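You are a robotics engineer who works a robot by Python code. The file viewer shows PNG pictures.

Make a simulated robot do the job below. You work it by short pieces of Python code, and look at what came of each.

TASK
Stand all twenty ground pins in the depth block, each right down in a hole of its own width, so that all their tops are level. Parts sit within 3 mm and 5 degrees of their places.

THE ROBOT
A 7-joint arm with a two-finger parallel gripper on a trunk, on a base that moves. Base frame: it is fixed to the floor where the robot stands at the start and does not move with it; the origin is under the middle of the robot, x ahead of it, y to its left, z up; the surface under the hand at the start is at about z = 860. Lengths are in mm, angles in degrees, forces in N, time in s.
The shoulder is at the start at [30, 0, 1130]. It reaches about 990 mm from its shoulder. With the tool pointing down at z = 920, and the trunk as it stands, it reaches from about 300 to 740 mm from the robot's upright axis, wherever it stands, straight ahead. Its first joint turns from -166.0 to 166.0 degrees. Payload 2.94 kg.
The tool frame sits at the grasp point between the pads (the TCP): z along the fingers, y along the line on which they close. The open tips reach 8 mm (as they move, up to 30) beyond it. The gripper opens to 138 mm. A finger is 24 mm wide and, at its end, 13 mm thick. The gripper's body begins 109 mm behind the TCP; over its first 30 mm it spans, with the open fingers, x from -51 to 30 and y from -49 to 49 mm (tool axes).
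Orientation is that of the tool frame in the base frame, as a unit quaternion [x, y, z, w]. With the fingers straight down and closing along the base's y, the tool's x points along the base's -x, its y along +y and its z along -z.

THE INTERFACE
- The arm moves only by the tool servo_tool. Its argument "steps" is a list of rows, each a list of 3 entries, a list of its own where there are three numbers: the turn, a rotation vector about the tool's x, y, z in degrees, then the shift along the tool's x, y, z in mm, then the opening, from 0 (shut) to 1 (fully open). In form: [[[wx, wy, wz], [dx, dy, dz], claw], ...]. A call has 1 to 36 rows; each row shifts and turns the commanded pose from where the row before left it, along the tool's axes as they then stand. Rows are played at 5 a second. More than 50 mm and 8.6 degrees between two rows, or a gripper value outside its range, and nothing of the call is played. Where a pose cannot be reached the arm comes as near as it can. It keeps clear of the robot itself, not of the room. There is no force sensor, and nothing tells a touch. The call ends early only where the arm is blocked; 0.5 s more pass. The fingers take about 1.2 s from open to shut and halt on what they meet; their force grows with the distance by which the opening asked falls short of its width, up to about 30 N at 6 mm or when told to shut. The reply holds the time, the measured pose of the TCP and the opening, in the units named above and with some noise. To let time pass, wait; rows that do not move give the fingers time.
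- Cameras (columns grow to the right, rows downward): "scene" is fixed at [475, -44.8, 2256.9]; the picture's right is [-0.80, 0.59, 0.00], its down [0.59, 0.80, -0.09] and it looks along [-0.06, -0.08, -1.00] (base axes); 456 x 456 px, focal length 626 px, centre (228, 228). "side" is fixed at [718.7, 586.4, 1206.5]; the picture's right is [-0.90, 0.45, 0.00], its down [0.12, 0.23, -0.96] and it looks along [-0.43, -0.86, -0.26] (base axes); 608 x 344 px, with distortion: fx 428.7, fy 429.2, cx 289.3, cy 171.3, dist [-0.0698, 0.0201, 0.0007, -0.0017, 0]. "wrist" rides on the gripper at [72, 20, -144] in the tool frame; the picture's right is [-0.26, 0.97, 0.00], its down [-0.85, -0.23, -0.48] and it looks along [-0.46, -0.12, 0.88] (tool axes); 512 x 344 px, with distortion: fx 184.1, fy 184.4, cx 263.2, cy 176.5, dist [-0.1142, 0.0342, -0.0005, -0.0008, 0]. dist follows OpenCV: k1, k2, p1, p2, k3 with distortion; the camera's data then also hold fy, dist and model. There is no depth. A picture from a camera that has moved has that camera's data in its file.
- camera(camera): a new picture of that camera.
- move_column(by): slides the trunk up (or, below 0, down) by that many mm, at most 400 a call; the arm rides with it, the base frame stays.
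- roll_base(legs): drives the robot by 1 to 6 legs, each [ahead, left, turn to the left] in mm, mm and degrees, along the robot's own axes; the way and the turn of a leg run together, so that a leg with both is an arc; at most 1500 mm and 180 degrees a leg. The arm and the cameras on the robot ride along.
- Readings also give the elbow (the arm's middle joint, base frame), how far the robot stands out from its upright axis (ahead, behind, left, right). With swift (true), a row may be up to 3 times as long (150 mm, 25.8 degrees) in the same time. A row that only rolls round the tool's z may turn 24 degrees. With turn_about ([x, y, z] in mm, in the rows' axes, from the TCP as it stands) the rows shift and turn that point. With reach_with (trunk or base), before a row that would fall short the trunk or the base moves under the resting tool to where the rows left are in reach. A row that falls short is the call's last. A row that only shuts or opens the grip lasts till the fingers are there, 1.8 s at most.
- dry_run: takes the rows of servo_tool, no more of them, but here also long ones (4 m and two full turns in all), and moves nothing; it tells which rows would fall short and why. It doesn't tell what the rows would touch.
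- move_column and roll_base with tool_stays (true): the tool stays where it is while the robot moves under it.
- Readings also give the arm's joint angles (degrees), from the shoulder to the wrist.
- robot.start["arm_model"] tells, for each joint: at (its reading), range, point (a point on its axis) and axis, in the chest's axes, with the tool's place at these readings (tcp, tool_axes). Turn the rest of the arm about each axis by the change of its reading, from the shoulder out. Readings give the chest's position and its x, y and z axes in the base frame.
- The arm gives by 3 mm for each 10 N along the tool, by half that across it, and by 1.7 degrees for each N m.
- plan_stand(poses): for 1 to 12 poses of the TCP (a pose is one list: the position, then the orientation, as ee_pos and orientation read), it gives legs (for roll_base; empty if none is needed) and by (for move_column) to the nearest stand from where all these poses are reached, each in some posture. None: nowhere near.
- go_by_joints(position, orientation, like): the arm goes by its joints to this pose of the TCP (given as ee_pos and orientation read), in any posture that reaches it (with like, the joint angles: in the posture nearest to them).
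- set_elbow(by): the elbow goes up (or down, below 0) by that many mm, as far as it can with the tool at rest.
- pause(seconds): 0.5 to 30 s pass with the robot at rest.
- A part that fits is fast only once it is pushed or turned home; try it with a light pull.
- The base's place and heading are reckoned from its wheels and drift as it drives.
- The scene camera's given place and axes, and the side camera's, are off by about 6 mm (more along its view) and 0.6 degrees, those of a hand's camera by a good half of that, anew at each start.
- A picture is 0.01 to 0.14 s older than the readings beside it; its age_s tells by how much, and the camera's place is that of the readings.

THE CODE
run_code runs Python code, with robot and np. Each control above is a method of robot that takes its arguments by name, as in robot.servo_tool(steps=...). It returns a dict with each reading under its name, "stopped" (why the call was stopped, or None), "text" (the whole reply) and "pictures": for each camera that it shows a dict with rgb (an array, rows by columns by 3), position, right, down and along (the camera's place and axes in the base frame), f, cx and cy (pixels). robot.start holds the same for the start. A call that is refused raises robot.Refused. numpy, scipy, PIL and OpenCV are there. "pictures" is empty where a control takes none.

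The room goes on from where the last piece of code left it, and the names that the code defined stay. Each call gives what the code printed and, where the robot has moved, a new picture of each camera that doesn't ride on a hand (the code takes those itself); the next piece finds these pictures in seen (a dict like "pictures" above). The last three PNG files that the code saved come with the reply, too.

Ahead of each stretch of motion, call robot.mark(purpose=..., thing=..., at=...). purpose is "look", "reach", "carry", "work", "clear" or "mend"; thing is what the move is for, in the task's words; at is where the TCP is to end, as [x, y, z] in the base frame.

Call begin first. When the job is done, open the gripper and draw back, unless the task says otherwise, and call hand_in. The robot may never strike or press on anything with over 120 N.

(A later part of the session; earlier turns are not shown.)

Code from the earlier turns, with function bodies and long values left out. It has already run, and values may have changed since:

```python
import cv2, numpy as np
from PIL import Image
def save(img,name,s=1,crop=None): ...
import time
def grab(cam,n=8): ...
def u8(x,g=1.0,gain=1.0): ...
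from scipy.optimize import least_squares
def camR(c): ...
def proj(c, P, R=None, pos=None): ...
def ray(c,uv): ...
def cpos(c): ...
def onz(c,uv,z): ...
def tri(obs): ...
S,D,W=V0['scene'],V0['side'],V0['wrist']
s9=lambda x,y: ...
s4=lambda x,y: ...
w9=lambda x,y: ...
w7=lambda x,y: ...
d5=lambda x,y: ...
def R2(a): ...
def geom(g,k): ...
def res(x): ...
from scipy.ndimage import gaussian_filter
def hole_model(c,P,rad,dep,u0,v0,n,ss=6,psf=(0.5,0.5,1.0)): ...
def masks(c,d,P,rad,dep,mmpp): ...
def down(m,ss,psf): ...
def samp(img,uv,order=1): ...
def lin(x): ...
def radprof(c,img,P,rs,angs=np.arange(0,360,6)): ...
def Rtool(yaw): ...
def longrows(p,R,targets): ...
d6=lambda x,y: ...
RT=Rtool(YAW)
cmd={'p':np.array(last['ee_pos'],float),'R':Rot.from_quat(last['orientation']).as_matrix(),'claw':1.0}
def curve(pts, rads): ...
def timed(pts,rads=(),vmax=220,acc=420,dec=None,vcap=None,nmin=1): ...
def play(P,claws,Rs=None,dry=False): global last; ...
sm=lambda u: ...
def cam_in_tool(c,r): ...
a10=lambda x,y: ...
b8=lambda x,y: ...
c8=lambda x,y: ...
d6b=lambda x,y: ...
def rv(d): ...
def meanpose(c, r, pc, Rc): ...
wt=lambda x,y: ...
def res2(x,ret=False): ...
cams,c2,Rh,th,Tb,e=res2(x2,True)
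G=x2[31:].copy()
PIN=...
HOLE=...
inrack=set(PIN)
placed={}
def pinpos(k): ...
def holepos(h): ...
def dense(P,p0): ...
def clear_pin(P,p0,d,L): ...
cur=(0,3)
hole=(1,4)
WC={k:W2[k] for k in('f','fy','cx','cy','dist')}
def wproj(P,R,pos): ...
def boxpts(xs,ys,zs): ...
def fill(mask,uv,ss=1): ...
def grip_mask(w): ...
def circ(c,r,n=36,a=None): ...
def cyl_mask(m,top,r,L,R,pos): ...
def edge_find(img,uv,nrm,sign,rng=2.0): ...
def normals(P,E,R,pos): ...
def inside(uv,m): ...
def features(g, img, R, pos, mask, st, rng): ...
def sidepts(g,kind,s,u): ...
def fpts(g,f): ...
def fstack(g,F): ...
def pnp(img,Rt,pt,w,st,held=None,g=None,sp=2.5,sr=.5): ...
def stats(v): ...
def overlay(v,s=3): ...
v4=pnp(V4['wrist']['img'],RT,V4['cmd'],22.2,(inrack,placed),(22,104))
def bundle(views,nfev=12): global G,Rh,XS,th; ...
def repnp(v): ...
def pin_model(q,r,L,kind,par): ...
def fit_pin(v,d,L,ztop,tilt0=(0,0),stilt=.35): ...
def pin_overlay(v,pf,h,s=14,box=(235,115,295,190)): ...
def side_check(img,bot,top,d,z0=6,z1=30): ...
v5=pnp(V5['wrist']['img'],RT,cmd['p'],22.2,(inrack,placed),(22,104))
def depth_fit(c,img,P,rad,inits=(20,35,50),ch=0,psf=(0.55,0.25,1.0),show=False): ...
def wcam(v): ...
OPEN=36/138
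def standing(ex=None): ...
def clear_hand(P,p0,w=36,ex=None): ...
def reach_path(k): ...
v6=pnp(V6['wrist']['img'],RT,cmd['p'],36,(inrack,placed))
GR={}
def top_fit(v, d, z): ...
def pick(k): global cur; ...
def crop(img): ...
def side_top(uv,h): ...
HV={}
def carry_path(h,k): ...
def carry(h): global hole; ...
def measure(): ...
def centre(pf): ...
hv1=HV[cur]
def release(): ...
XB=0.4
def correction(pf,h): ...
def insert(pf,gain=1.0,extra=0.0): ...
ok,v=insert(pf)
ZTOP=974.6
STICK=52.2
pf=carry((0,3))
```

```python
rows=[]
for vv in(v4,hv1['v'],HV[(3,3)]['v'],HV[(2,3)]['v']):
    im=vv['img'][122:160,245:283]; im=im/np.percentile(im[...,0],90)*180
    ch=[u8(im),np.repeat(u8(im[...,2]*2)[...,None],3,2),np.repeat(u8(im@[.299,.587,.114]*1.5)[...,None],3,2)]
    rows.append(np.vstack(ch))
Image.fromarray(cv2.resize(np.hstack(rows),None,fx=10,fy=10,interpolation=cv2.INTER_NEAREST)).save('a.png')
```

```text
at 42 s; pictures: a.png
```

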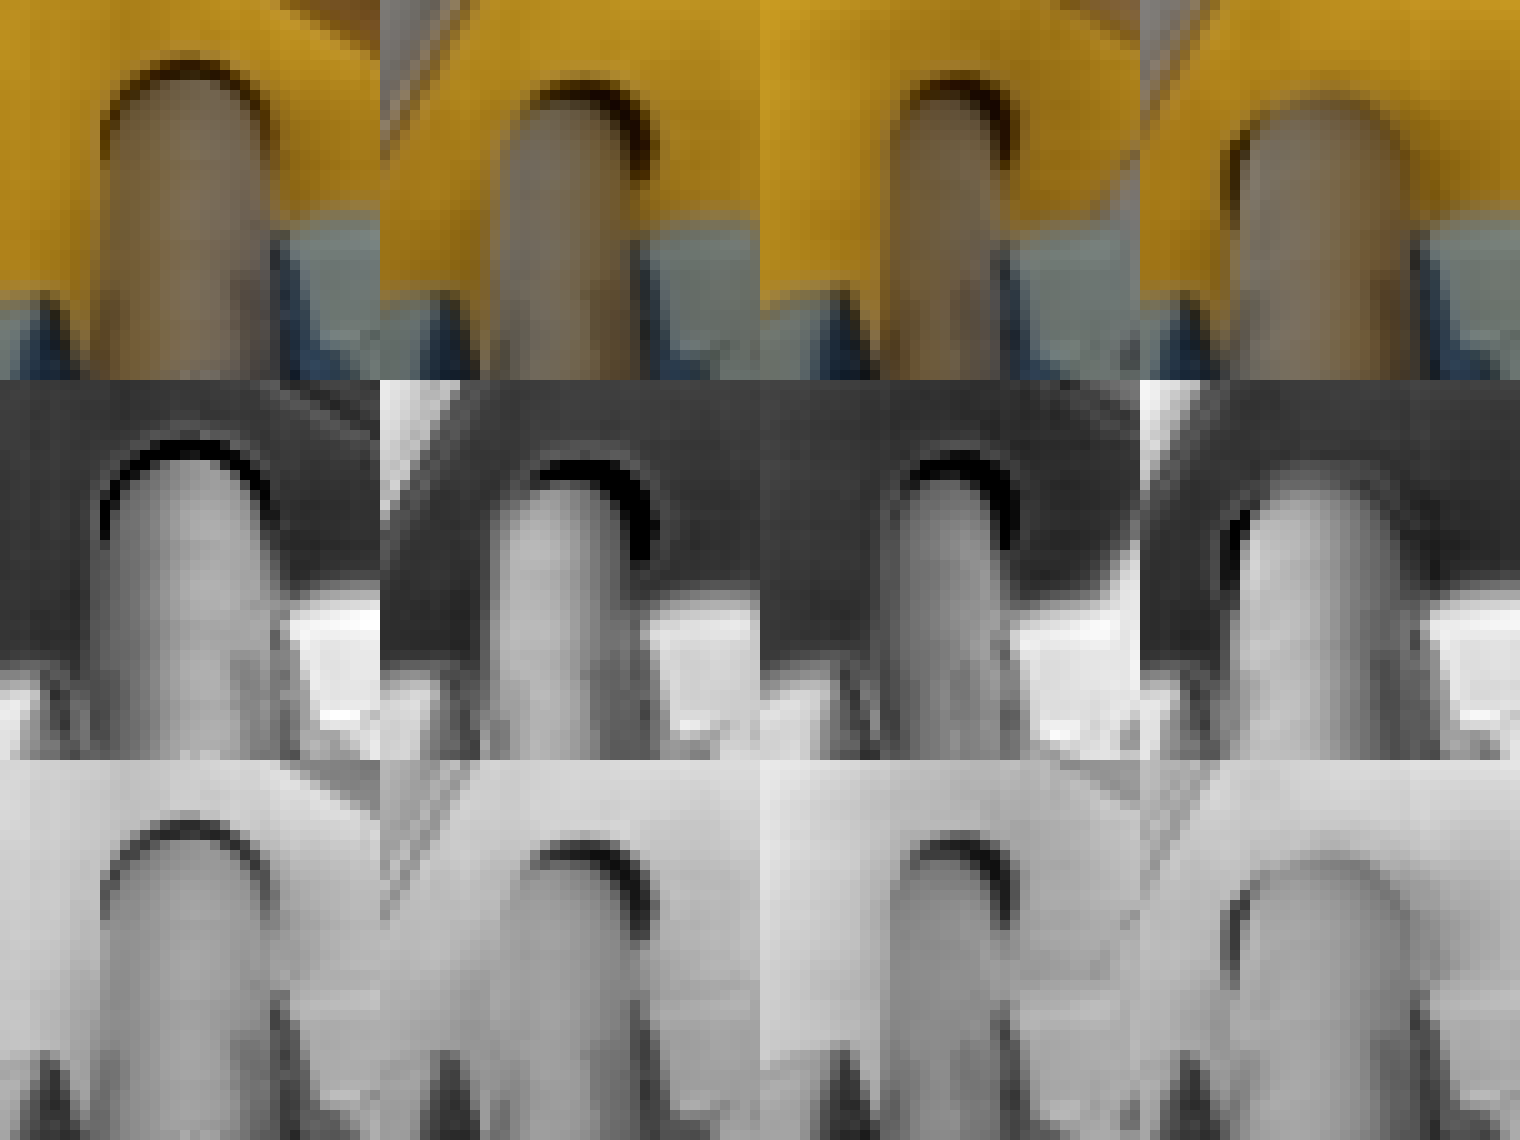

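```python
YC=np.array([[.299,.587,.114],[-.169,-.331,.5],[.5,-.419,-.081]])
def foot_fit(v,d,L,ztop,h,top=None,hsig=.3):
    r=d/2; ss=3; img=v['img']; Rc,pc=v['cam']; H=holepos(h)
    if top is None: top=top_fit(v,d,ztop)
    c0=wproj(np.array([0,0,ztop+L]),Rh,th); u0,v0=int(c0[0])-17,int(c0[1])-17; n=36
    uu,vv=np.meshgrid(u0+(np.arange(n*ss)+.5)/ss,v0+(np.arange(n*ss)+.5)/ss)
    dt=ray(dict(WC,R=Rh,pos=th),np.stack([uu,vv],-1)); dw=dt@(Rc@Rh.T).T
    slope=dt[...,:2]/dt[...,2:]; onb=pc[:2]+dw[...,:2]*((H[2]-pc[2])/dw[...,2])[...,None]
    mm=(pc[2]-H[2])/WC['f']*1.04/ss
    loc=(onb-G[:2])@R2(G[2]); pool=lambda m:m.reshape(n,ss,n,ss,*m.shape[2:]).mean((1,3))
    m=np.zeros((344,512),np.uint8)
    for s in(-1,1): fill(m,wproj(boxpts((-12,12),(s*(d/2-.5),s*(d/2+14)),(30,-20)),Rh,th))
    for hh in v['st'][1]: cyl_mask(m,holepos(hh)+[0,0,STICK],HOLE[hh][0]/2+.5,STICK,Rc,pc)
    m=cv2.dilate(m,np.ones((5,5),np.uint8))[v0:v0+n,u0:u0+n]==0
    rr=np.linalg.norm(onb-H[:2],axis=-1); 
    valid=m&(pool(((np.abs(loc[...,0])<G[5]-3)&(np.abs(loc[...,1])<G[6]-3)&(rr<r+12))*1.)>.99)
    data=img[v0:v0+n,u0:u0+n]; data=data/np.percentile(data[valid][:,0],90)*180; dl=lin(data)
    wt=1/np.maximum(pool(np.repeat(np.repeat(gaussian_filter(dl,(.7,.7,0)),ss,0),ss,1)),.01)**.55
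    X=(onb-H[:2])/15; ybasis=[np.ones_like(rr),X[...,0],X[...,1],X[...,0]**2,X[...,1]**2,X[...,0]*X[...,1]]
    gam=lambda x:np.maximum(x,1e-4)**(1/2.2)*255
    def ycc(x):
        y=x@YC.T; y[...,1:]=gaussian_filter(y[...,1:],(.8,.8,0)); return y
    dy=ycc(data)
    def f(x,ret=False):
        foot=x[:2]; k=(foot-top[:2])/L
        # ray minus axis, as a function of tool z
        A=th[:2]-slope*th[2]-(top[:2]-k*ztop); B=slope-k
        z=np.clip(-(A*B).sum(-1)/(B*B).sum(-1),ztop+1,ztop+L-1); e=A+B*z[...,None]; dist=np.linalg.norm(e,axis=-1)
        mp=np.clip((r-dist)/mm+.5,0,1); mh=np.clip((r+1.2-np.linalg.norm(onb-H[:2]-x[2:4],axis=-1))/mm+.5,0,1)
        s=np.clip((A[...,0]*B[...,1]-A[...,1]*B[...,0])/np.linalg.norm(B,axis=-1)/r,-1.1,1.1); al=(vv-v0-n/2)/15
        bs=[b*(1-mp)*(1-mh) for b in ybasis]+[mp*b for b in(1,s,s*s,s**3,al,al*s)]+[(1-mp)*mh]
        Bm=pool(gaussian_filter(np.stack(bs,-1),(x[4]*ss,x[4]*ss,0),mode='nearest')); Bv=Bm[valid]; mod=np.zeros_like(dl)
        for c in range(3):
            w=wt[...,c][valid]; reg=np.diag([0]+[.02]*5+[0]+[.02]*5+[60.]); tg=np.zeros(13); tg[-1]=60*[.006,.003,.0005][c]
            co=np.linalg.lstsq(np.vstack([Bv*w[:,None],reg]),np.r_[dl[...,c][valid]*w,tg],rcond=None)[0]; mod[...,c]=Bm@co
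        g=gam(mod); g=g+x[5]*(g-gaussian_filter(g,(1,1,0)))
        if ret: return np.hstack([data,np.where(valid[...,None],g,0)])
        g=np.where(valid[...,None],g,data)
        return np.r_[((ycc(g)-dy)[valid]*[1,1,1]).ravel()/12,x[2:4]/hsig,(x[4]-.45)/.05,(x[5]-.1)/.05,(foot-top[:2]-[0,-1])/2]
    best=min(([top[0]+a,b,0,0,.45,.1] for a in(-2,-1,0,1,2) for b in(-2.5,-1.5,-.5,.5,1.5)),key=lambda x:(f(np.array(x))**2).sum())
    s=least_squares(f,best,x_scale=[1,1,1,1,.1,.1],diff_step=None,max_nfev=20); x=s.x
    bott=np.r_[x[:2],ztop+L]; tl=np.degrees((x[:2]-top[:2])/L); sh=np.r_[x[2:4],0]
    return dict(q=np.r_[top,tl],x=x,bott=bott,top=v['pt']+v['Rt']@top-sh,bot=v['pt']+v['Rt']@bott-sh,d=d,L=L,F=[],rms=np.sqrt(np.mean(s.fun**2))*12,pic=f(x,True))
pics=[]
for vv,d,L,z,h in[(v4,22,105.5,1.2,(1,4)),(hv1['v'],18,105.5,1.18,(0,2)),(HV[(1,3)]['v'],18,105.5,1.18,(0,2)),(HV[(3,3)]['v'],15,105.5,3.44,(3,4)),(HV[(2,3)]['v'],22,97.5,-1.0,(0,3))]:
    t=time.time(); ff=foot_fit(vv,d,L,z,h); print(ff['q'],ff['x'],'rms %.1f'%ff['rms'],'top-H',ff['top']-holepos(h),'bot-H',ff['bot']-holepos(h),round(time.time()-t,1)); pics.append(ff['pic'])
Image.fromarray(cv2.resize(u8(np.vstack(pics)),None,fx=7,fy=7,interpolation=cv2.INTER_NEAREST)).save('a.png')
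```

```text
[ 0.22  0.82  1.2  -0.4  -0.71] [-0.52 -0.48 -0.06  0.06  0.47  0.1 ] rms 2.9 top-H [  0.46   1.   111.78] bot-H [ 0.21 -0.65  6.28] 1.7
[-2.23  0.63  1.18  0.53 -1.13] [-1.25 -1.44  0.18 -0.    0.47  0.09] rms 2.2 top-H [ -0.11  -1.02 113.81] bot-H [-2.28 -2.26  8.32] 1.4
[-2.56  0.37  1.18  0.55 -0.98] [-1.54 -1.43  0.02  0.03  0.45  0.09] rms 2.9 top-H [  1.83   1.06 107.89] bot-H [-0.06  0.09  2.39] 1.4
[-0.91  0.33  3.44  0.57 -0.96] [ 0.14 -1.44  0.12 -0.01  0.47  0.09] rms 2.4 top-H [ -0.26  -0.7  113.58] bot-H [-1.89 -2.1   8.08] 0.9
[ 0.11  0.71 -1.    0.56 -0.67] [ 1.06 -0.44 -0.07 -0.04  0.43  0.15] rms 3.3 top-H [  0.5    5.08 103.09] bot-H [-0.91  4.33  5.59] 1.2
at 42 s; pictures: a.png
```

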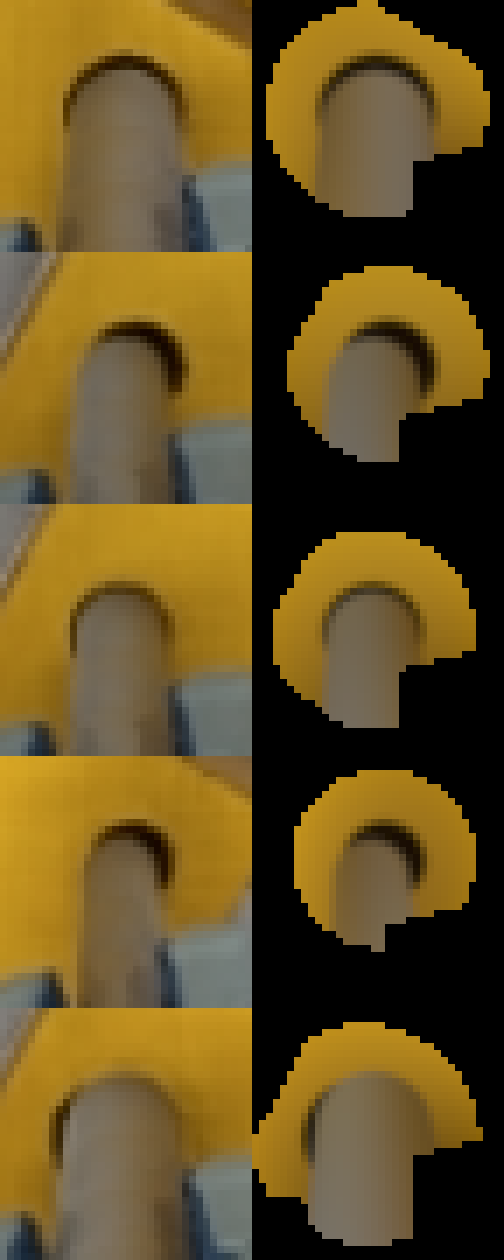

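```python
XB=0.0
def measure(show=True):
    k,h=cur,hole; d,L=PIN[k]; H=holepos(h)
    w=grab('wrist',4); v=pnp(w['img'],RT,cmd['p'],d,(inrack,placed),(d,L+2),sp=2.5,sr=.3)
    pf=foot_fit(v,d,L+1.5,GR[k]['z']+.7,h); sd=grab('side',2)
    print(' pnp',v['z'],v['sd'][:3],stats(v).get('Y'),'\n pin',pf['q'],pf['x'],'rms %.2f'%pf['rms'],'top-H',pf['top']-H,'bot-H',pf['bot']-H)
    HV[k]=dict(v=v,pf=pf,side=sd,h=h)
    a=pin_overlay(v,pf,h,8)
    c=proj(D,H+[0,0,10]); box=(int(c[0])-12,int(c[1])-15,int(c[0])+12,int(c[1])+15); s=20
    im=cv2.resize(u8(sd['img'][box[1]:box[3],box[0]:box[2]]),None,fx=s,fy=s,interpolation=cv2.INTER_CUBIC)
    for u in proj(D,circ(H,d/2+1.2,40)[0]): cv2.circle(im,tuple(int(a) for a in (u-box[:2])*s),2,(0,120,255),-1)
    for t in(0.01,.25):
        for u in proj(D,circ(pf['bot']+(pf['top']-pf['bot'])*t,d/2,40)[0]): cv2.circle(im,tuple(int(a) for a in (u-box[:2])*s),2,(255,0,0),-1)
    pic=cv2.resize(u8(np.vstack(np.hsplit(pf['pic'],2))),(300,600),interpolation=cv2.INTER_NEAREST)
    HV[k]['pic']=np.hstack([a,pic,im]); Image.fromarray(HV[k]['pic']).save('h.png')
    return pf
def correction(pf,h):
    H=holepos(h); dep=pf['L']-STICK
    ref=pf['bot']+(pf['top']-pf['bot'])*(0.1*dep/pf['L'])
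    return np.r_[(H-ref)[:2],0],pf['bot'][2]-H[2],dep
pf=ff; RT0=RT.copy(); RT=RT0@rv([-0.75,0,0])
cor=np.r_[(holepos(hole)-pf['bot'])[:2],0]-(RT-RT0)@pf['bott']; gap=pf['bot'][2]-holepos(hole)[2]
p=cmd['p'].copy(); q=p+cor-[0,0,gap-3.2]; print(cor)
play([p+(q-p)*.6,q],0.0,[RT0@rv([-0.45,0,0]),RT])
pf=measure()
```

```text
[ 0.15 -5.34 -0.  ]
t 42.6 rows 2 cmd [ 400.54 -323.56 1020.33] err [-0.04  1.46  0.17] rot [-0.09  0.16 -0.2 ] open 21.8 stopped None
 pnp [-0.47  2.61  1.22 -0.36  0.13 -0.2 ] [0.15 0.1  0.17] (126, 0.07, 0.15) 
 pin [ 0.13  0.74 -1.    0.   -0.73] [ 0.13 -0.5   0.    0.    0.45  0.1 ] rms 3.15 top-H [  1.01  -0.83 100.33] bot-H [ 0.81 -1.41  2.83]
at 43 s; pictures: scene, side, h.png
```

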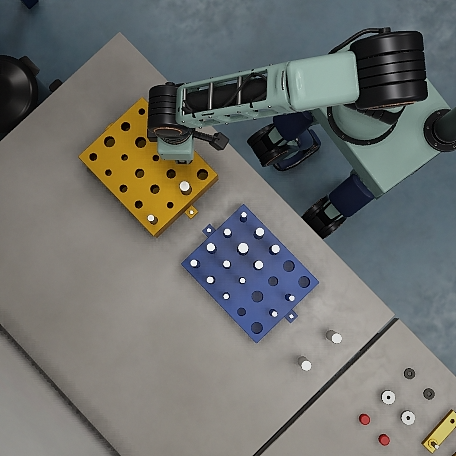

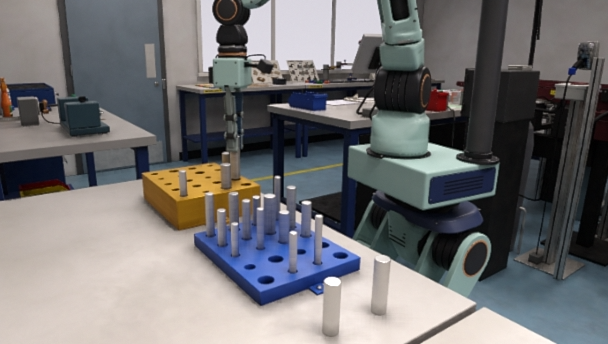

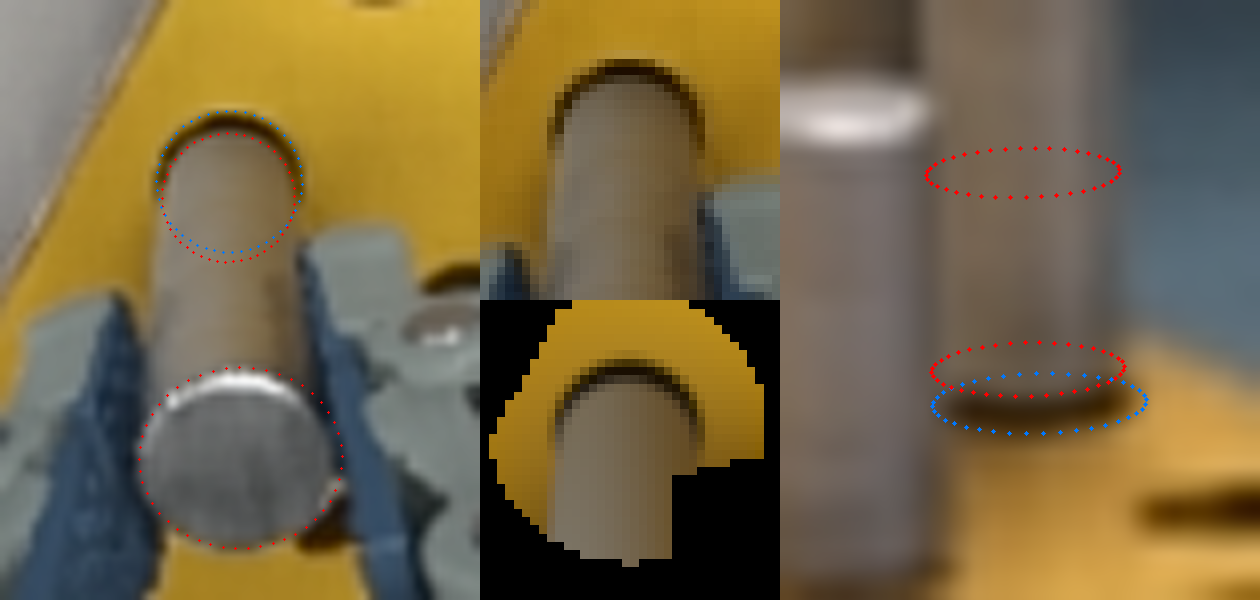

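```python
_ff=foot_fit
def foot_fit(v,*a,**k):
    v=dict(v); v['img']=v['img'].astype(np.float64); return _ff(v,*a,**k)
for vv,d,L,z,h in[(v4,22,105.5,1.2,(1,4)),(hv1['v'],18,105.5,1.18,(0,2)),(HV[(1,3)]['v'],18,105.5,1.18,(0,2)),(HV[(3,3)]['v'],15,105.5,3.44,(3,4))]:
    ff=foot_fit(vv,d,L,z,h); print(ff['q'],ff['x'],'rms %.1f'%ff['rms'],'top-H',ff['top']-holepos(h),'bot-H',ff['bot']-holepos(h))
pf=measure()
```

```text
[ 0.22  0.82  1.2  -0.27 -0.62] [-0.29 -0.32 -0.02  0.01  0.42  0.1 ] rms 2.7 top-H [  0.42   1.05 111.78] bot-H [ 0.08 -0.34  6.28]
[-2.23  0.63  1.18  0.46 -1.07] [-1.39 -1.33  0.33  0.01  0.47  0.09] rms 2.1 top-H [ -0.26  -1.03 113.81] bot-H [-2.25 -2.26  8.32]
[-2.56  0.37  1.18  0.54 -0.81] [-1.58 -1.13  0.04  0.02  0.45  0.09] rms 2.8 top-H [  1.8    1.07 107.89] bot-H [0.13 0.32 2.39]
[-0.91  0.33  3.44  0.67 -0.95] [ 0.33 -1.42  0.2   0.05  0.46  0.09] rms 2.3 top-H [ -0.34  -0.76 113.58] bot-H [-2.11 -2.03  8.08]
 pnp [-0.46  2.63  1.22 -0.37  0.13 -0.2 ] [0.15 0.1  0.17] (126, 0.08, 0.15) 
 pin [ 0.13  0.74 -1.    0.05 -0.65] [ 0.22 -0.37  0.07 -0.05  0.43  0.09] rms 3.11 top-H [  0.95  -0.77 100.34] bot-H [ 0.76 -1.21  2.83]
at 43 s; pictures: h.png
```

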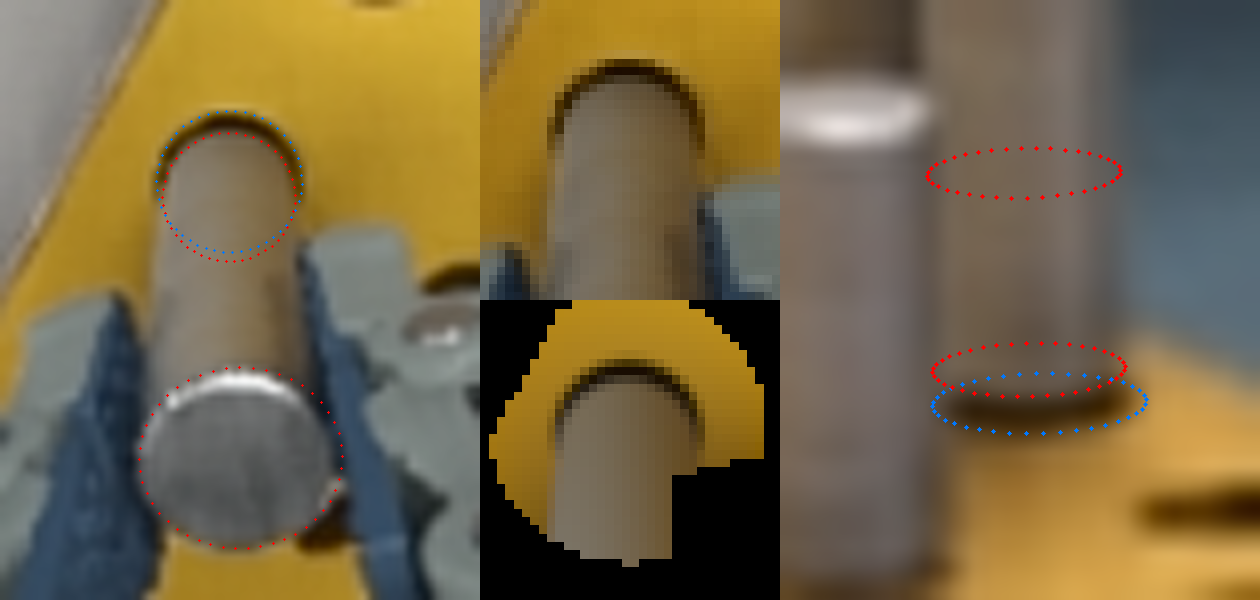

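```python
ok,v=insert(pf,.85); print(ok)
save(np.hstack([crop(HV[cur]['v']['img']),crop(v['img'])]),'a.png',5)
if ok:
    release()
    pick((0,1))
    pf=carry((1,0))
```

```text
insert cor [-0.65  1.01] gap 2.8 drop 48.0
t 44.2 rows 7 cmd [ 399.89 -322.55  972.38] err [0.71 0.05 0.42] rot [ 0.16  0.2  -0.09] open 21.8 stopped None
 seated pnp [-0.32  1.53  1.37  0.19  0.24 -0.19] top z 974.7 top in tool [-0.06  0.37 -1.  ] was [0.13 0.74]
True
t 44.8 rows 1 cmd [ 399.89 -322.55  972.38] err [ 0.41 -1.45 -0.68] rot [-0.13 -0.31 -0.2 ] open 35.9 stopped None
 free: pnp [-0.2   0.15  0.96 -0.28 -0.23 -0.19] top offset [0.76 0.2 ] top z if centred 975.3
reach (0, 1) (18, 96) clear 4.8
t 47.8 rows 13 cmd [369.4  -98.39 962.14] err [ 0.3  -0.11 -0.54] rot [-0.13 -0.31 -0.2 ] open 36.5 stopped None
 pnp [-0.43  0.58 -1.18  0.08 -0.51 -0.23] pin in tool [-0.33  0.8  -1.36] seen [-0.35  1.03 -1.36]
t 48.6 rows 1 cmd [369.4  -98.39 962.14] err [ 0.2  -0.11 -0.44] rot [-0.13 -0.31 -0.2 ] open 18.0 stopped None
carry (0, 1) -> (1, 0) clear 15.2 foot height 990.0
t 52.3 rows 16 cmd [ 466.92 -454.23 1023.05] err [ 1.28 -0.97  0.65] rot [-0.09 -0.2  -0.09] open 18.0 stopped None
 pnp [-0.68  1.69  1.33 -0.51 -0.42 -0.21] [0.16 0.13 0.16] (280, 0.14, 0.13) 
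 pin [-1.33  0.09 -0.66  0.94 -0.06] [ 0.26 -0.01 -0.18  0.15  0.45  0.1 ] rms 2.71 top-H [  1.28   2.27 102.85] bot-H [1.43 3.3  5.34]
at 52 s; pictures: scene, side, a.png, h.png
```

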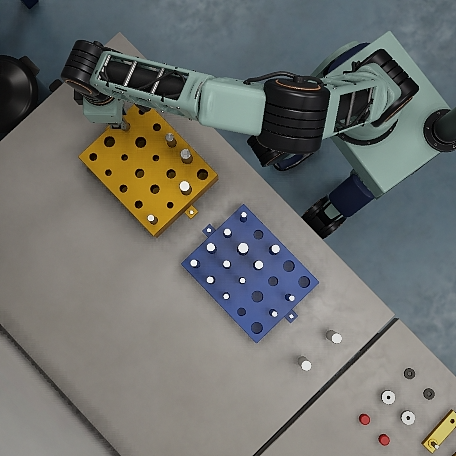

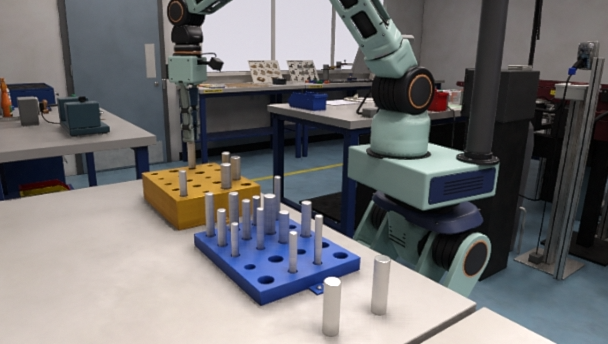

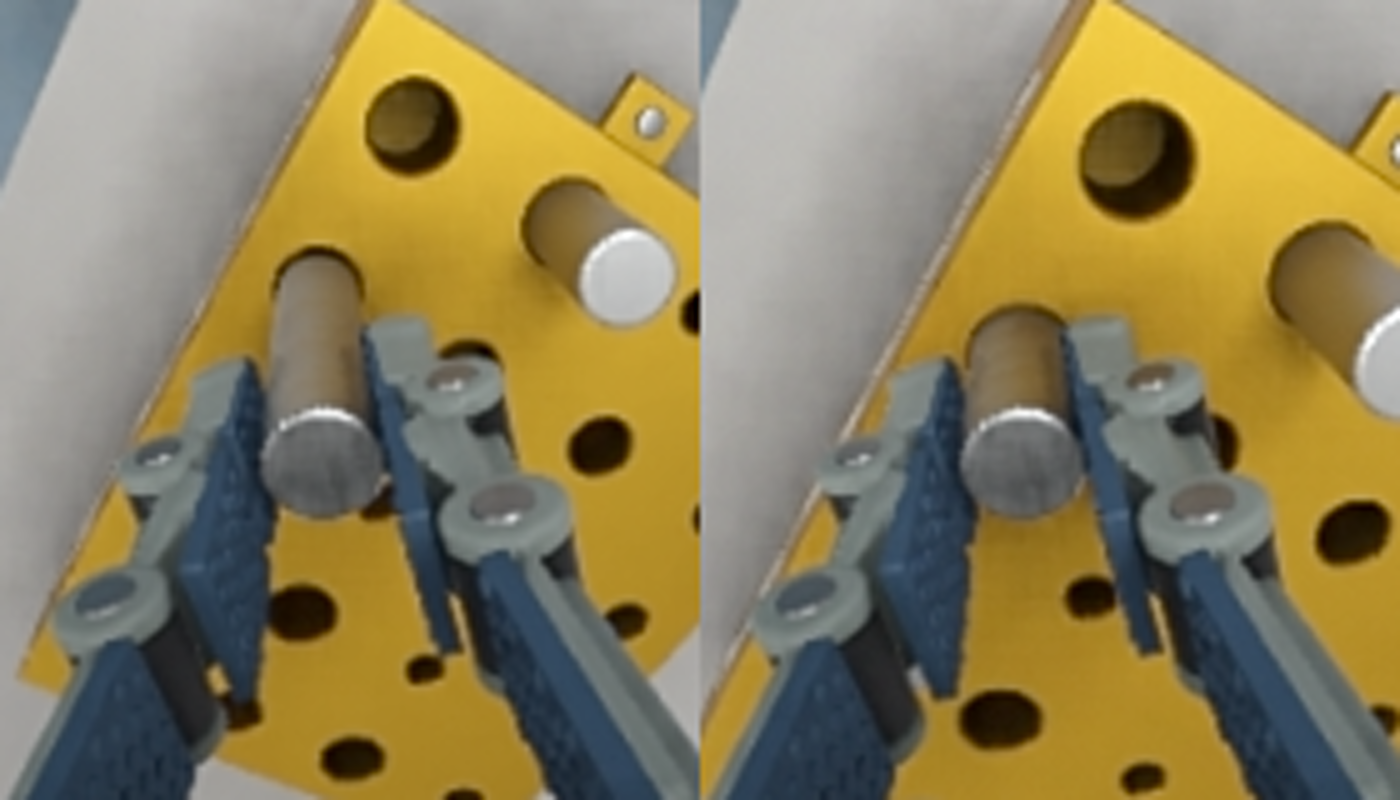

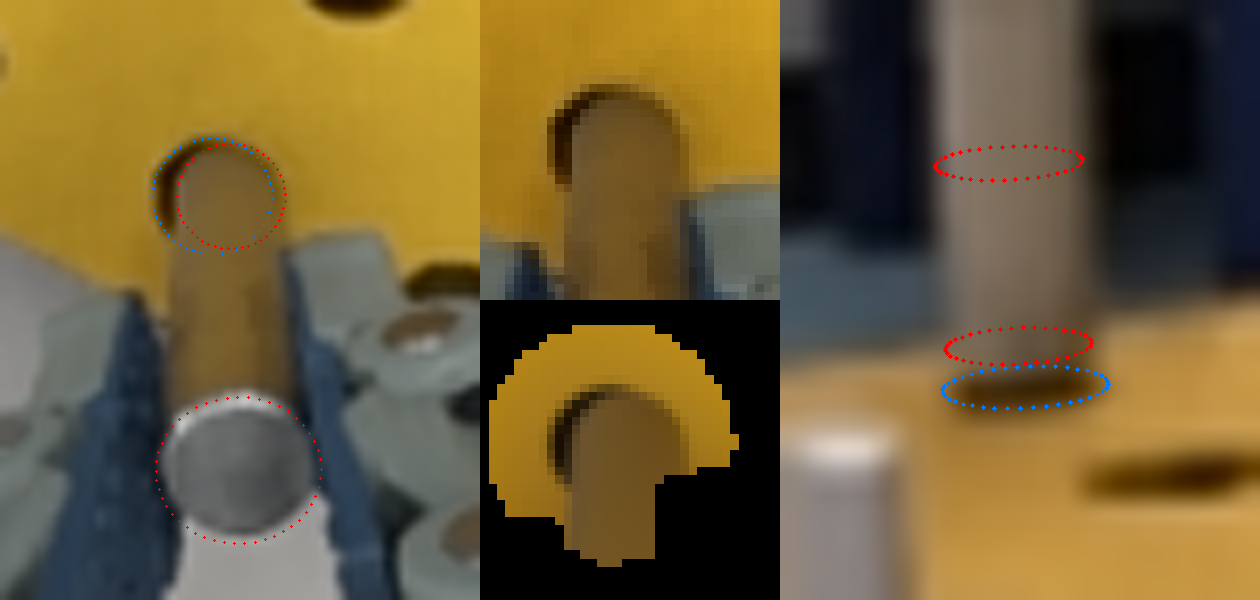

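```python
OFFH=np.array([-0.4,0.9,1.6]); OFFR=np.array([0.1,0.7,0.0])
def centre(pf):
    cor,gap,dep=correction(pf,hole); err=np.r_[HV[cur]['v']['z'][:2],0]; cor=cor+.28*err
    p=cmd['p'].copy(); q=p+cor-[0,0,max(gap-3.8,0)]
    print(' centre by',cor[:2]); play([p+(q-p)*.6,q],0.0)
    return measure()
def insert(pf,gain=.95,extra=0.0):
    cor,gap,dep=correction(pf,hole); err=np.r_[HV[cur]['v']['z'][:2],0]; cor=cor*gain+.2*err; p=cmd['p'].copy()
    drop=pf['top'][2]-ZTOP+extra
    p1=p+cor-[0,0,max(gap-4.5,.8)]; p2=p+cor+.4*err-[0,0,drop]
    P=timed([p,p1,p2],[(1,1)],vmax=85,acc=250,dec=160,vcap=lambda s,e:19+np.maximum(s-gap-2,0)*6)
    print(' insert cor',cor[:2],'gap %.1f drop %.1f'%(gap,drop))
    r=play(P,0.0)
    d,L=PIN[cur]; w=grab('wrist',2); v=pnp(w['img'],RT,cmd['p'],d,(inrack,placed),(d,60),sp=2.5,sr=.3)
    ztop=v['pt'][2]-pf['q'][2]; tf=top_fit(v,d,pf['q'][2]); HV[cur]['in']=v
    print(' seated pnp',v['z'],'top z %.1f'%ztop,'top in tool',tf,'was',pf['q'][:2])
    ok=r['stopped'] is None and abs(ztop-ZTOP)<2.8 and np.linalg.norm(tf[:2]-pf['q'][:2])<1.6
    return ok,v
def sane(pf): return pf['rms']<5 and np.abs(pf['x'][2:4]).max()<.8 and np.abs(pf['q'][3:]).max()<1.8
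def place(pf):
    assert sane(pf),'fit'
    if np.linalg.norm(correction(pf,hole)[0])>2.2:
        pf=centre(pf); assert sane(pf) and np.linalg.norm(correction(pf,hole)[0])<2,'centre'
    ok,v=insert(pf)
    save(np.hstack([crop(HV[cur]['v']['img']),crop(v['img'])]),'a.png',4)
    assert ok,'seat'
    release()
place(pf)
pick((3,0))
save(u8(GR[cur]['side']['img']),'si.png',9,(140,135,270,210))
pf=carry((3,3))
```

```text
centre by [-1.61 -2.78]
t 53.0 rows 2 cmd [ 465.31 -457.02 1021.51] err [ 0.89 -0.68  0.39] rot [-0.09 -0.2  -0.09] open 18.0 stopped None
 pnp [ 0.24  0.84  1.29 -0.46 -0.34 -0.16] [0.16 0.15 0.17] (278, 0.13, 0.14) 
 pin [-1.31  0.08 -0.66  0.81 -0.36] [ 0.07 -0.53 -0.05  0.29  0.45  0.07] rms 2.75 top-H [  0.45  -1.49 101.26] bot-H [ 0.33 -0.92  3.75]
 insert cor [-0.27  1.06] gap 3.8 drop 48.9
t 54.9 rows 7 cmd [ 465.14 -455.61  972.64] err [ 0.06 -0.99  1.66] rot [-0.27 -0.02 -0.2 ] open 18.0 stopped None
 seated pnp [-0.25  0.52  2.21 -0.54 -0.36 -0.23] top z 975.5 top in tool [-0.63  0.09 -0.66] was [-1.31  0.08]
t 55.5 rows 1 cmd [ 465.14 -455.61  972.64] err [-0.44  0.01  0.36] rot [-0.27 -0.02 -0.2 ] open 35.9 stopped None
 free: pnp [-0.81  1.22  1.12 -0.43 -0.33 -0.24] top offset [ 0.26 -0.49] top z if centred 975.6
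reach (3, 0) (15, 96) clear 8.1
t 58.8 rows 15 cmd [ 518.67 -126.38  962.84] err [ 0.13 -0.12 -0.14] rot [-0.24  0.09 -0.2 ] open 35.9 stopped None
 pnp [-1.21  1.09  0.48 -0.34 -0.24 -0.26] pin in tool [-1.27  0.47  0.99] seen [-1.33  0.41  0.99]
t 59.6 rows 1 cmd [ 518.67 -126.38  962.84] err [ 0.13 -0.12 -0.14] rot [-0.13  0.05 -0.2 ] open 15.4 stopped None
carry (3, 0) -> (3, 3) clear 14.7 foot height 999.0
t 62.3 rows 12 cmd [ 541.62 -300.42 1025.81] err [-0.12 -1.78 -1.91] rot [-0.24  0.09 -0.2 ] open 15.4 stopped None
 pnp [-0.67 -0.17 -1.4  -0.34 -0.33 -0.23] [0.15 0.09 0.11] (268, 0.15, 0.11) 
 pin [-2.02  0.1   1.69  0.45 -0.32] [-1.26 -0.45 -0.    0.12  0.44  0.09] rms 2.70 top-H [  0.58  -1.68 100.52] bot-H [ 0.96 -1.23  3.02]
at 62 s; pictures: scene, side, a.png, si.png, h.png
```

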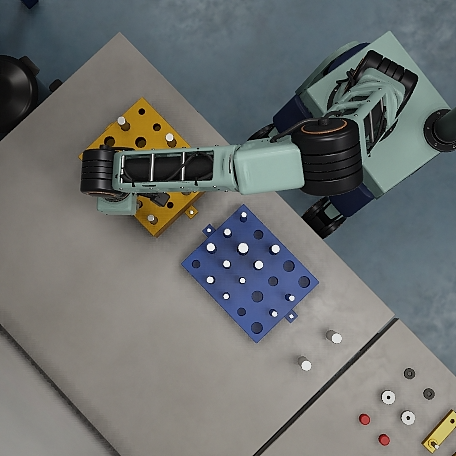

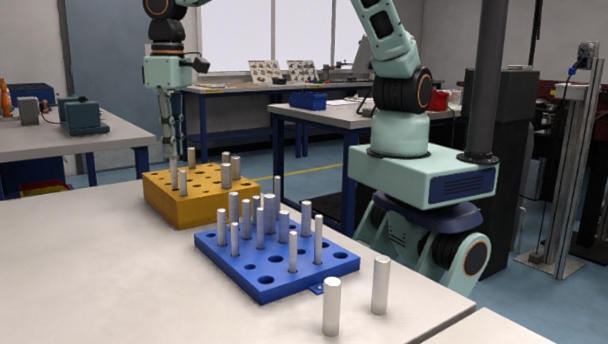

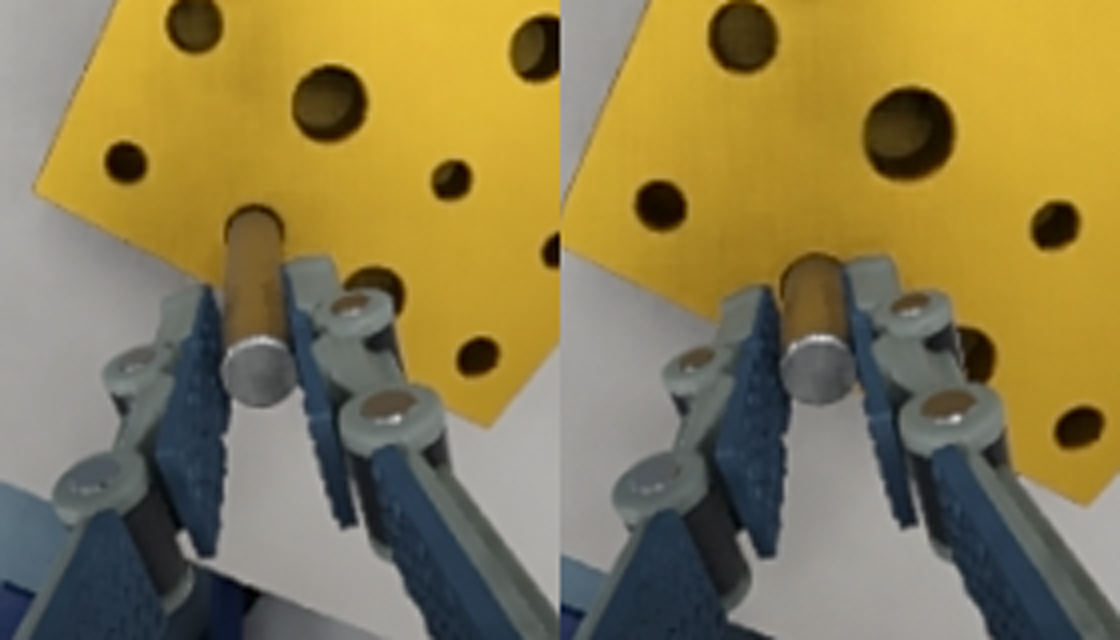

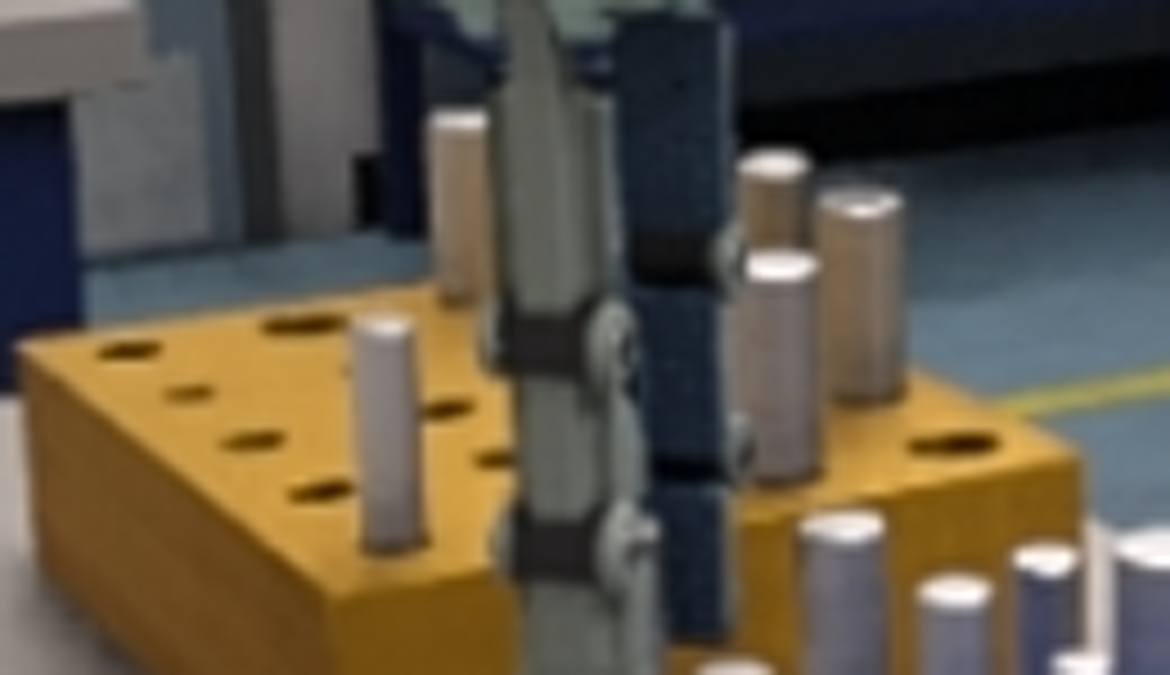

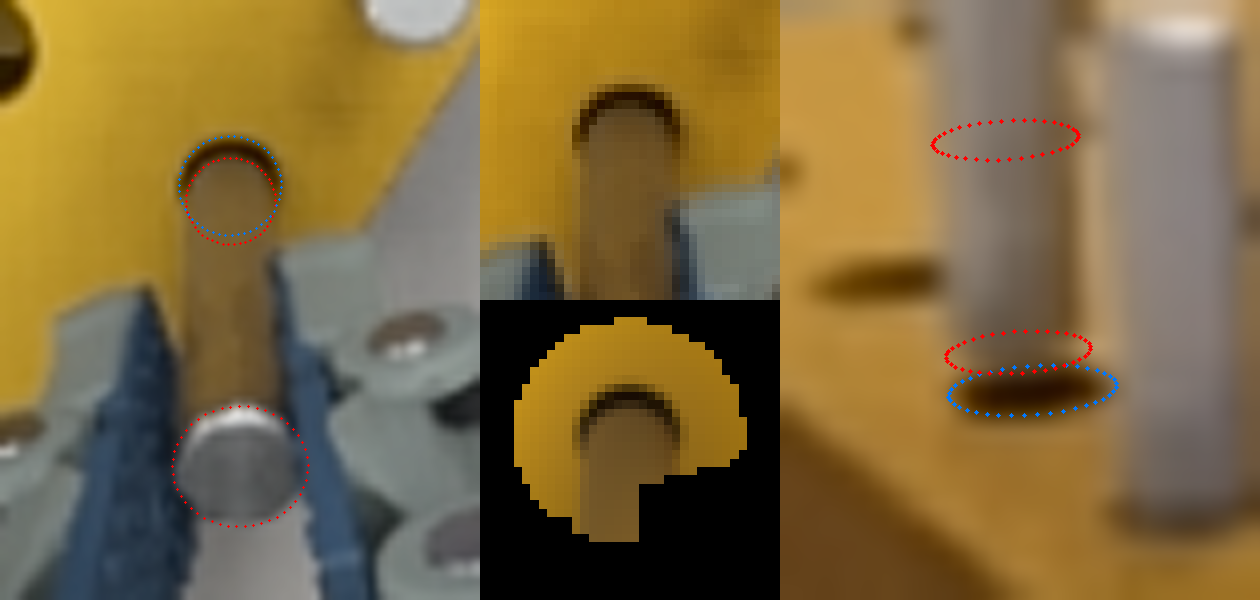

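```python
for h,uv in[((3,4),(384,323)),((0,3),(860,203)),((1,0),(460,120))]: print(h,side_top(np.array([140+uv[0]/9,135+uv[1]/9]),h))
OFFH=np.array([-0.2,0.5,0.3])
place(pf)
def allviews():
    o=[v4,v5,v6,hv1['v']]
    for k in HV:
        for n in('v','in','free'):
            if n in HV[k]: o.append(HV[k][n])
    return o
def hole_views(h,tmin=.05,tmax=.3):
    o=[]
    for v in allviews():
        if h in v['st'][1]: continue
        Rc,pc=v['cam']; H=holepos(h); t=np.linalg.norm((pc-H)[:2])/(pc-H)[2]
        if not tmin<t<tmax: continue
        m=v['mask'].copy()
        for hh in v['st'][1]: cyl_mask(m,holepos(hh)+[0,0,STICK],HOLE[hh][0]/2+.5,STICK,Rc,pc)
        if inside(wproj(circ(H,HOLE[h][0]/2+3)[0],Rc,pc),m).all(): o.append((t,v))
    return o
tiles=[]
for h in HOLE:
    if h in placed: continue
    o=hole_views(h,.05,.3 if HOLE[h][0]<16 else .36); res_=[]
    for t,v in o[:5]:
        q,e,im=depth_fit(wcam(v),v['img'].astype(float),holepos(h),HOLE[h][0]/2+1.2); res_.append('%.2f:%.0f(%.2f)'%(t,q[3],q[6]/q[4]))
        if HOLE[h][0]==12:
            im=cv2.resize(im/np.percentile(im,90)*255,(400,200),interpolation=cv2.INTER_NEAREST); im=u8(im,.8,2); cv2.putText(im,'%s %.2f'%(h,t),(5,15),0,.5,0,1); tiles.append(im)
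    print(h,HOLE[h],res_)
while len(tiles)%3: tiles.append(tiles[0]*0)
Image.fromarray(np.vstack([np.hstack(tiles[i:i+3]) for i in range(0,len(tiles),3)])).save('b.png')
```

```text
(3, 4) (np.float64(974.3499999999779), array([-0.19, -0.  ]))
(0, 3) (np.float64(973.2999999999788), array([-0.09,  0.  ]))
(1, 0) (np.float64(973.6499999999785), array([ 0.15, -0.01]))
 insert cor [-1.03  1.15] gap 3.0 drop 48.1
t 64.1 rows 7 cmd [ 540.32 -299.33  977.67] err [ 1.28 -0.27  0.13] rot [-0.49  0.05 -0.31] open 15.4 stopped None
 seated pnp [ 0.04 -0.02  0.62 -0.55 -0.53 -0.19] top z 976.6 top in tool [-2.14  0.04  1.69] was [-2.02  0.1 ]
t 64.7 rows 1 cmd [ 540.32 -299.33  977.67] err [ 1.08  1.03 -1.17] rot [ 0.13  0.09 -0.3 ] open 36.0 stopped None
 free: pnp [-0.14  1.17  0.27  0.02 -0.34 -0.2 ] top offset [ 0.55 -0.68] top z if centred 976.2
(2, 0) (22, 24) []
(1, 1) (22, 32) ['0.18:36(0.05)', '0.22:35(0.03)', '0.23:35(0.03)']
(0, 4) (22, 40) ['0.25:44(0.09)', '0.33:44(0.06)', '0.33:44(0.06)', '0.20:46(0.10)', '0.19:47(0.09)']
(2, 2) (18, 24) []
(1, 3) (18, 32) ['0.34:34(0.07)', '0.35:34(0.08)', '0.34:35(0.10)']
(2, 3) (18, 40) ['0.26:43(0.08)', '0.33:42(0.06)', '0.33:42(0.06)']
(0, 1) (15, 24) ['0.07:14(0.06)', '0.09:33(0.05)', '0.09:31(0.05)']
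(3, 2) (15, 32) []
(3, 0) (15, 40) []
(2, 1) (12, 24) []
(3, 1) (12, 32) []
(1, 2) (12, 40) ['0.21:78(0.65)', '0.26:28(0.01)', '0.27:28(0.01)']
(0, 0) (12, None) ['0.26:33(0.01)']
(2, 4) (12, None) ['0.25:64(0.48)', '0.07:32(0.01)', '0.09:67(0.00)', '0.09:69(0.00)']
at 65 s; pictures: scene, side, a.png, b.png
```

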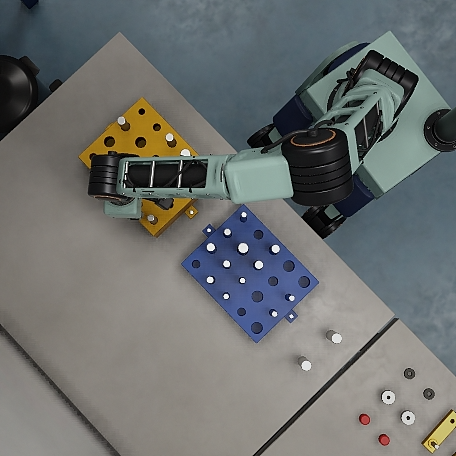

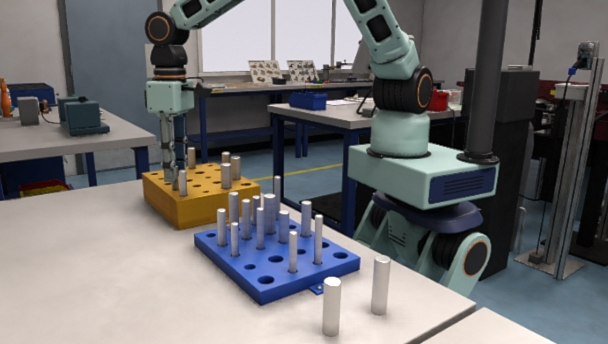

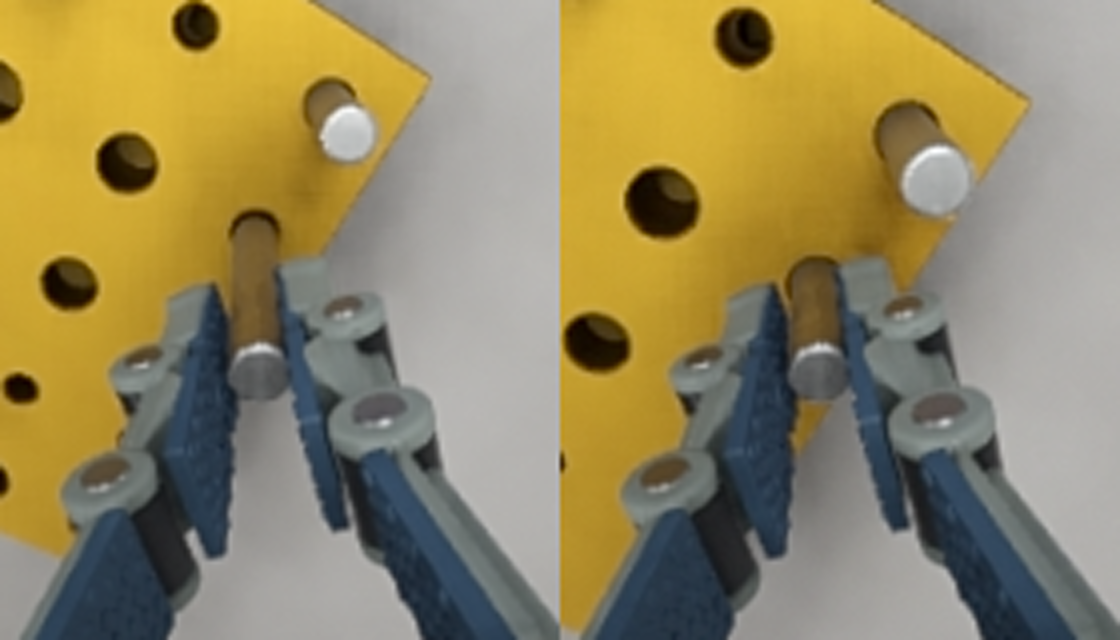

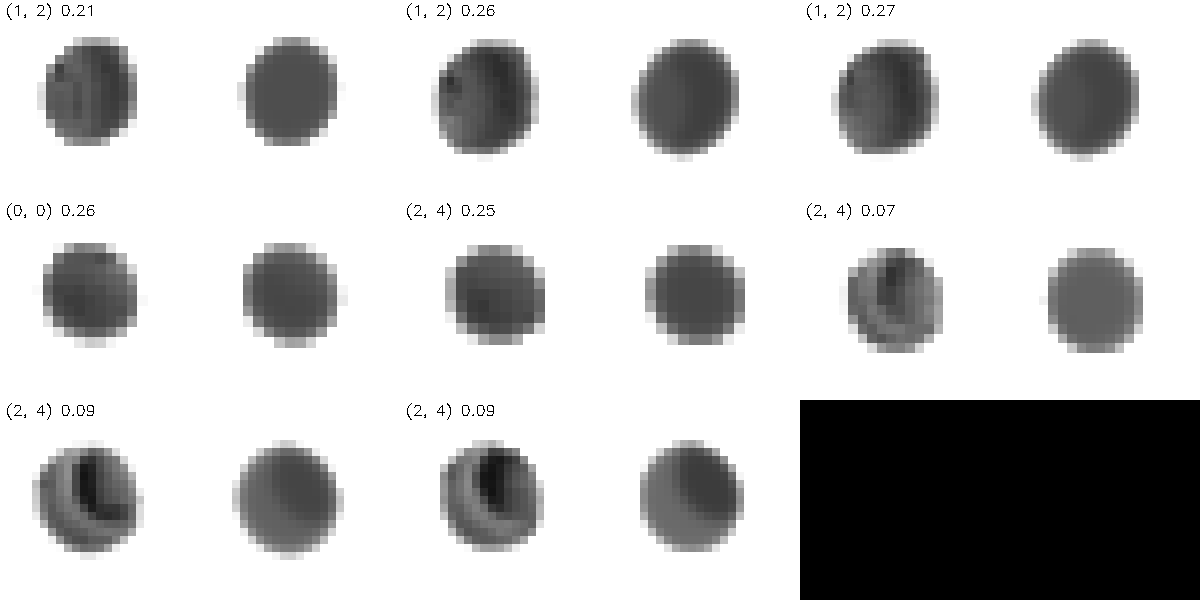

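```python
pick((2,0))
pf=carry((2,3))
place(pf)
def floor_overlay(v,h,deps,rb,s=30):
    Rc,pc=v['cam']; H=holepos(h); c=wproj(H,Rc,pc); box=np.array([int(c[0])-9,int(c[1])-9,int(c[0])+9,int(c[1])+9])
    im=v['img'][box[1]:box[3],box[0]:box[2],0]; im=im/np.percentile(im,90)*255
    im=cv2.cvtColor(cv2.resize(u8(im,1,4.),None,fx=s,fy=s,interpolation=cv2.INTER_CUBIC),cv2.COLOR_GRAY2RGB)
    for dep,col in zip(deps,[(255,0,0),(0,255,0),(0,120,255)]):
        for u in wproj(circ(H-[0,0,dep],rb,40)[0],Rc,pc): cv2.circle(im,tuple(int(a) for a in (u-box[:2])*s),2,col,-1)
    cv2.putText(im,'%s t=%.2f %s'%(h,np.linalg.norm((pc-H)[:2])/(pc-H)[2],deps),(5,20),0,.6,(0,0,255),1)
    return im
tl=[floor_overlay(v,(2,4),(45,53),6.5,22) for t,v in hole_views((2,4),.05,.24)]
while len(tl)%3: tl.append(tl[0]*0)
Image.fromarray(np.vstack([np.hstack(tl[i:i+3]) for i in range(0,len(tl),3)])).save('b.png')
```

```text
reach (2, 0) (18, 88) clear 7.9
t 67.5 rows 12 cmd [ 471.01 -132.89  954.81] err [ 1.79  0.29 -0.21] rot [ 0.02  0.13 -0.2 ] open 36.0 stopped None
 pnp [ 0.85  2.29  1.27 -0.15  0.02 -0.31] pin in tool [-0.37 -1.74  1.76] seen [-0.47 -1.82  1.76]
t 68.3 rows 1 cmd [ 471.01 -132.89  954.81] err [ 1.59 -0.01 -0.41] rot [ 0.02  0.13 -0.2 ] open 18.0 stopped None
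carry (2, 0) -> (2, 3) clear 27.9 foot height 948.0
t 70.6 rows 10 cmd [ 494.42 -306.86 1019.87] err [ 0.58 -2.04 -1.77] rot [ 0.02  0.13 -0.2 ] open 18.0 stopped None
 pnp [-0.85 -0.7  -0.66 -0.09 -0.17 -0.26] [0.21 0.09 0.1 ] (169, 0.14, 0.11) 
 pin [-1.87  0.66  2.46  0.66 -1.18] [-0.83 -1.19 -0.04  0.19  0.45  0.09] rms 2.45 top-H [ 1.   -1.75 94.56] bot-H [ 0.03 -1.8   5.04]
 insert cor [-0.24  1.57] gap 5.0 drop 42.2
t 72.3 rows 7 cmd [ 493.84 -305.57  977.7 ] err [ 1.76 -0.93  1.  ] rot [-0.27 -0.02 -0.34] open 18.0 stopped None
 seated pnp [ 0.05 -0.56  1.22 -0.28 -0.31 -0.32] top z 976.5 top in tool [-2.27 -0.06  2.46] was [-1.87  0.66]
t 73.1 rows 1 cmd [ 493.84 -305.57  977.7 ] err [ 1.36 -0.63 -0.6 ] rot [-0.27 -0.02  0.17] open 36.0 stopped None
 free: pnp [ 0.44  0.45  0.65 -0.38 -0.28  0.19] top offset [ 0.1  -0.45] top z if centred 975.4
at 73 s; pictures: scene, side, h.png, a.png, b.png
```

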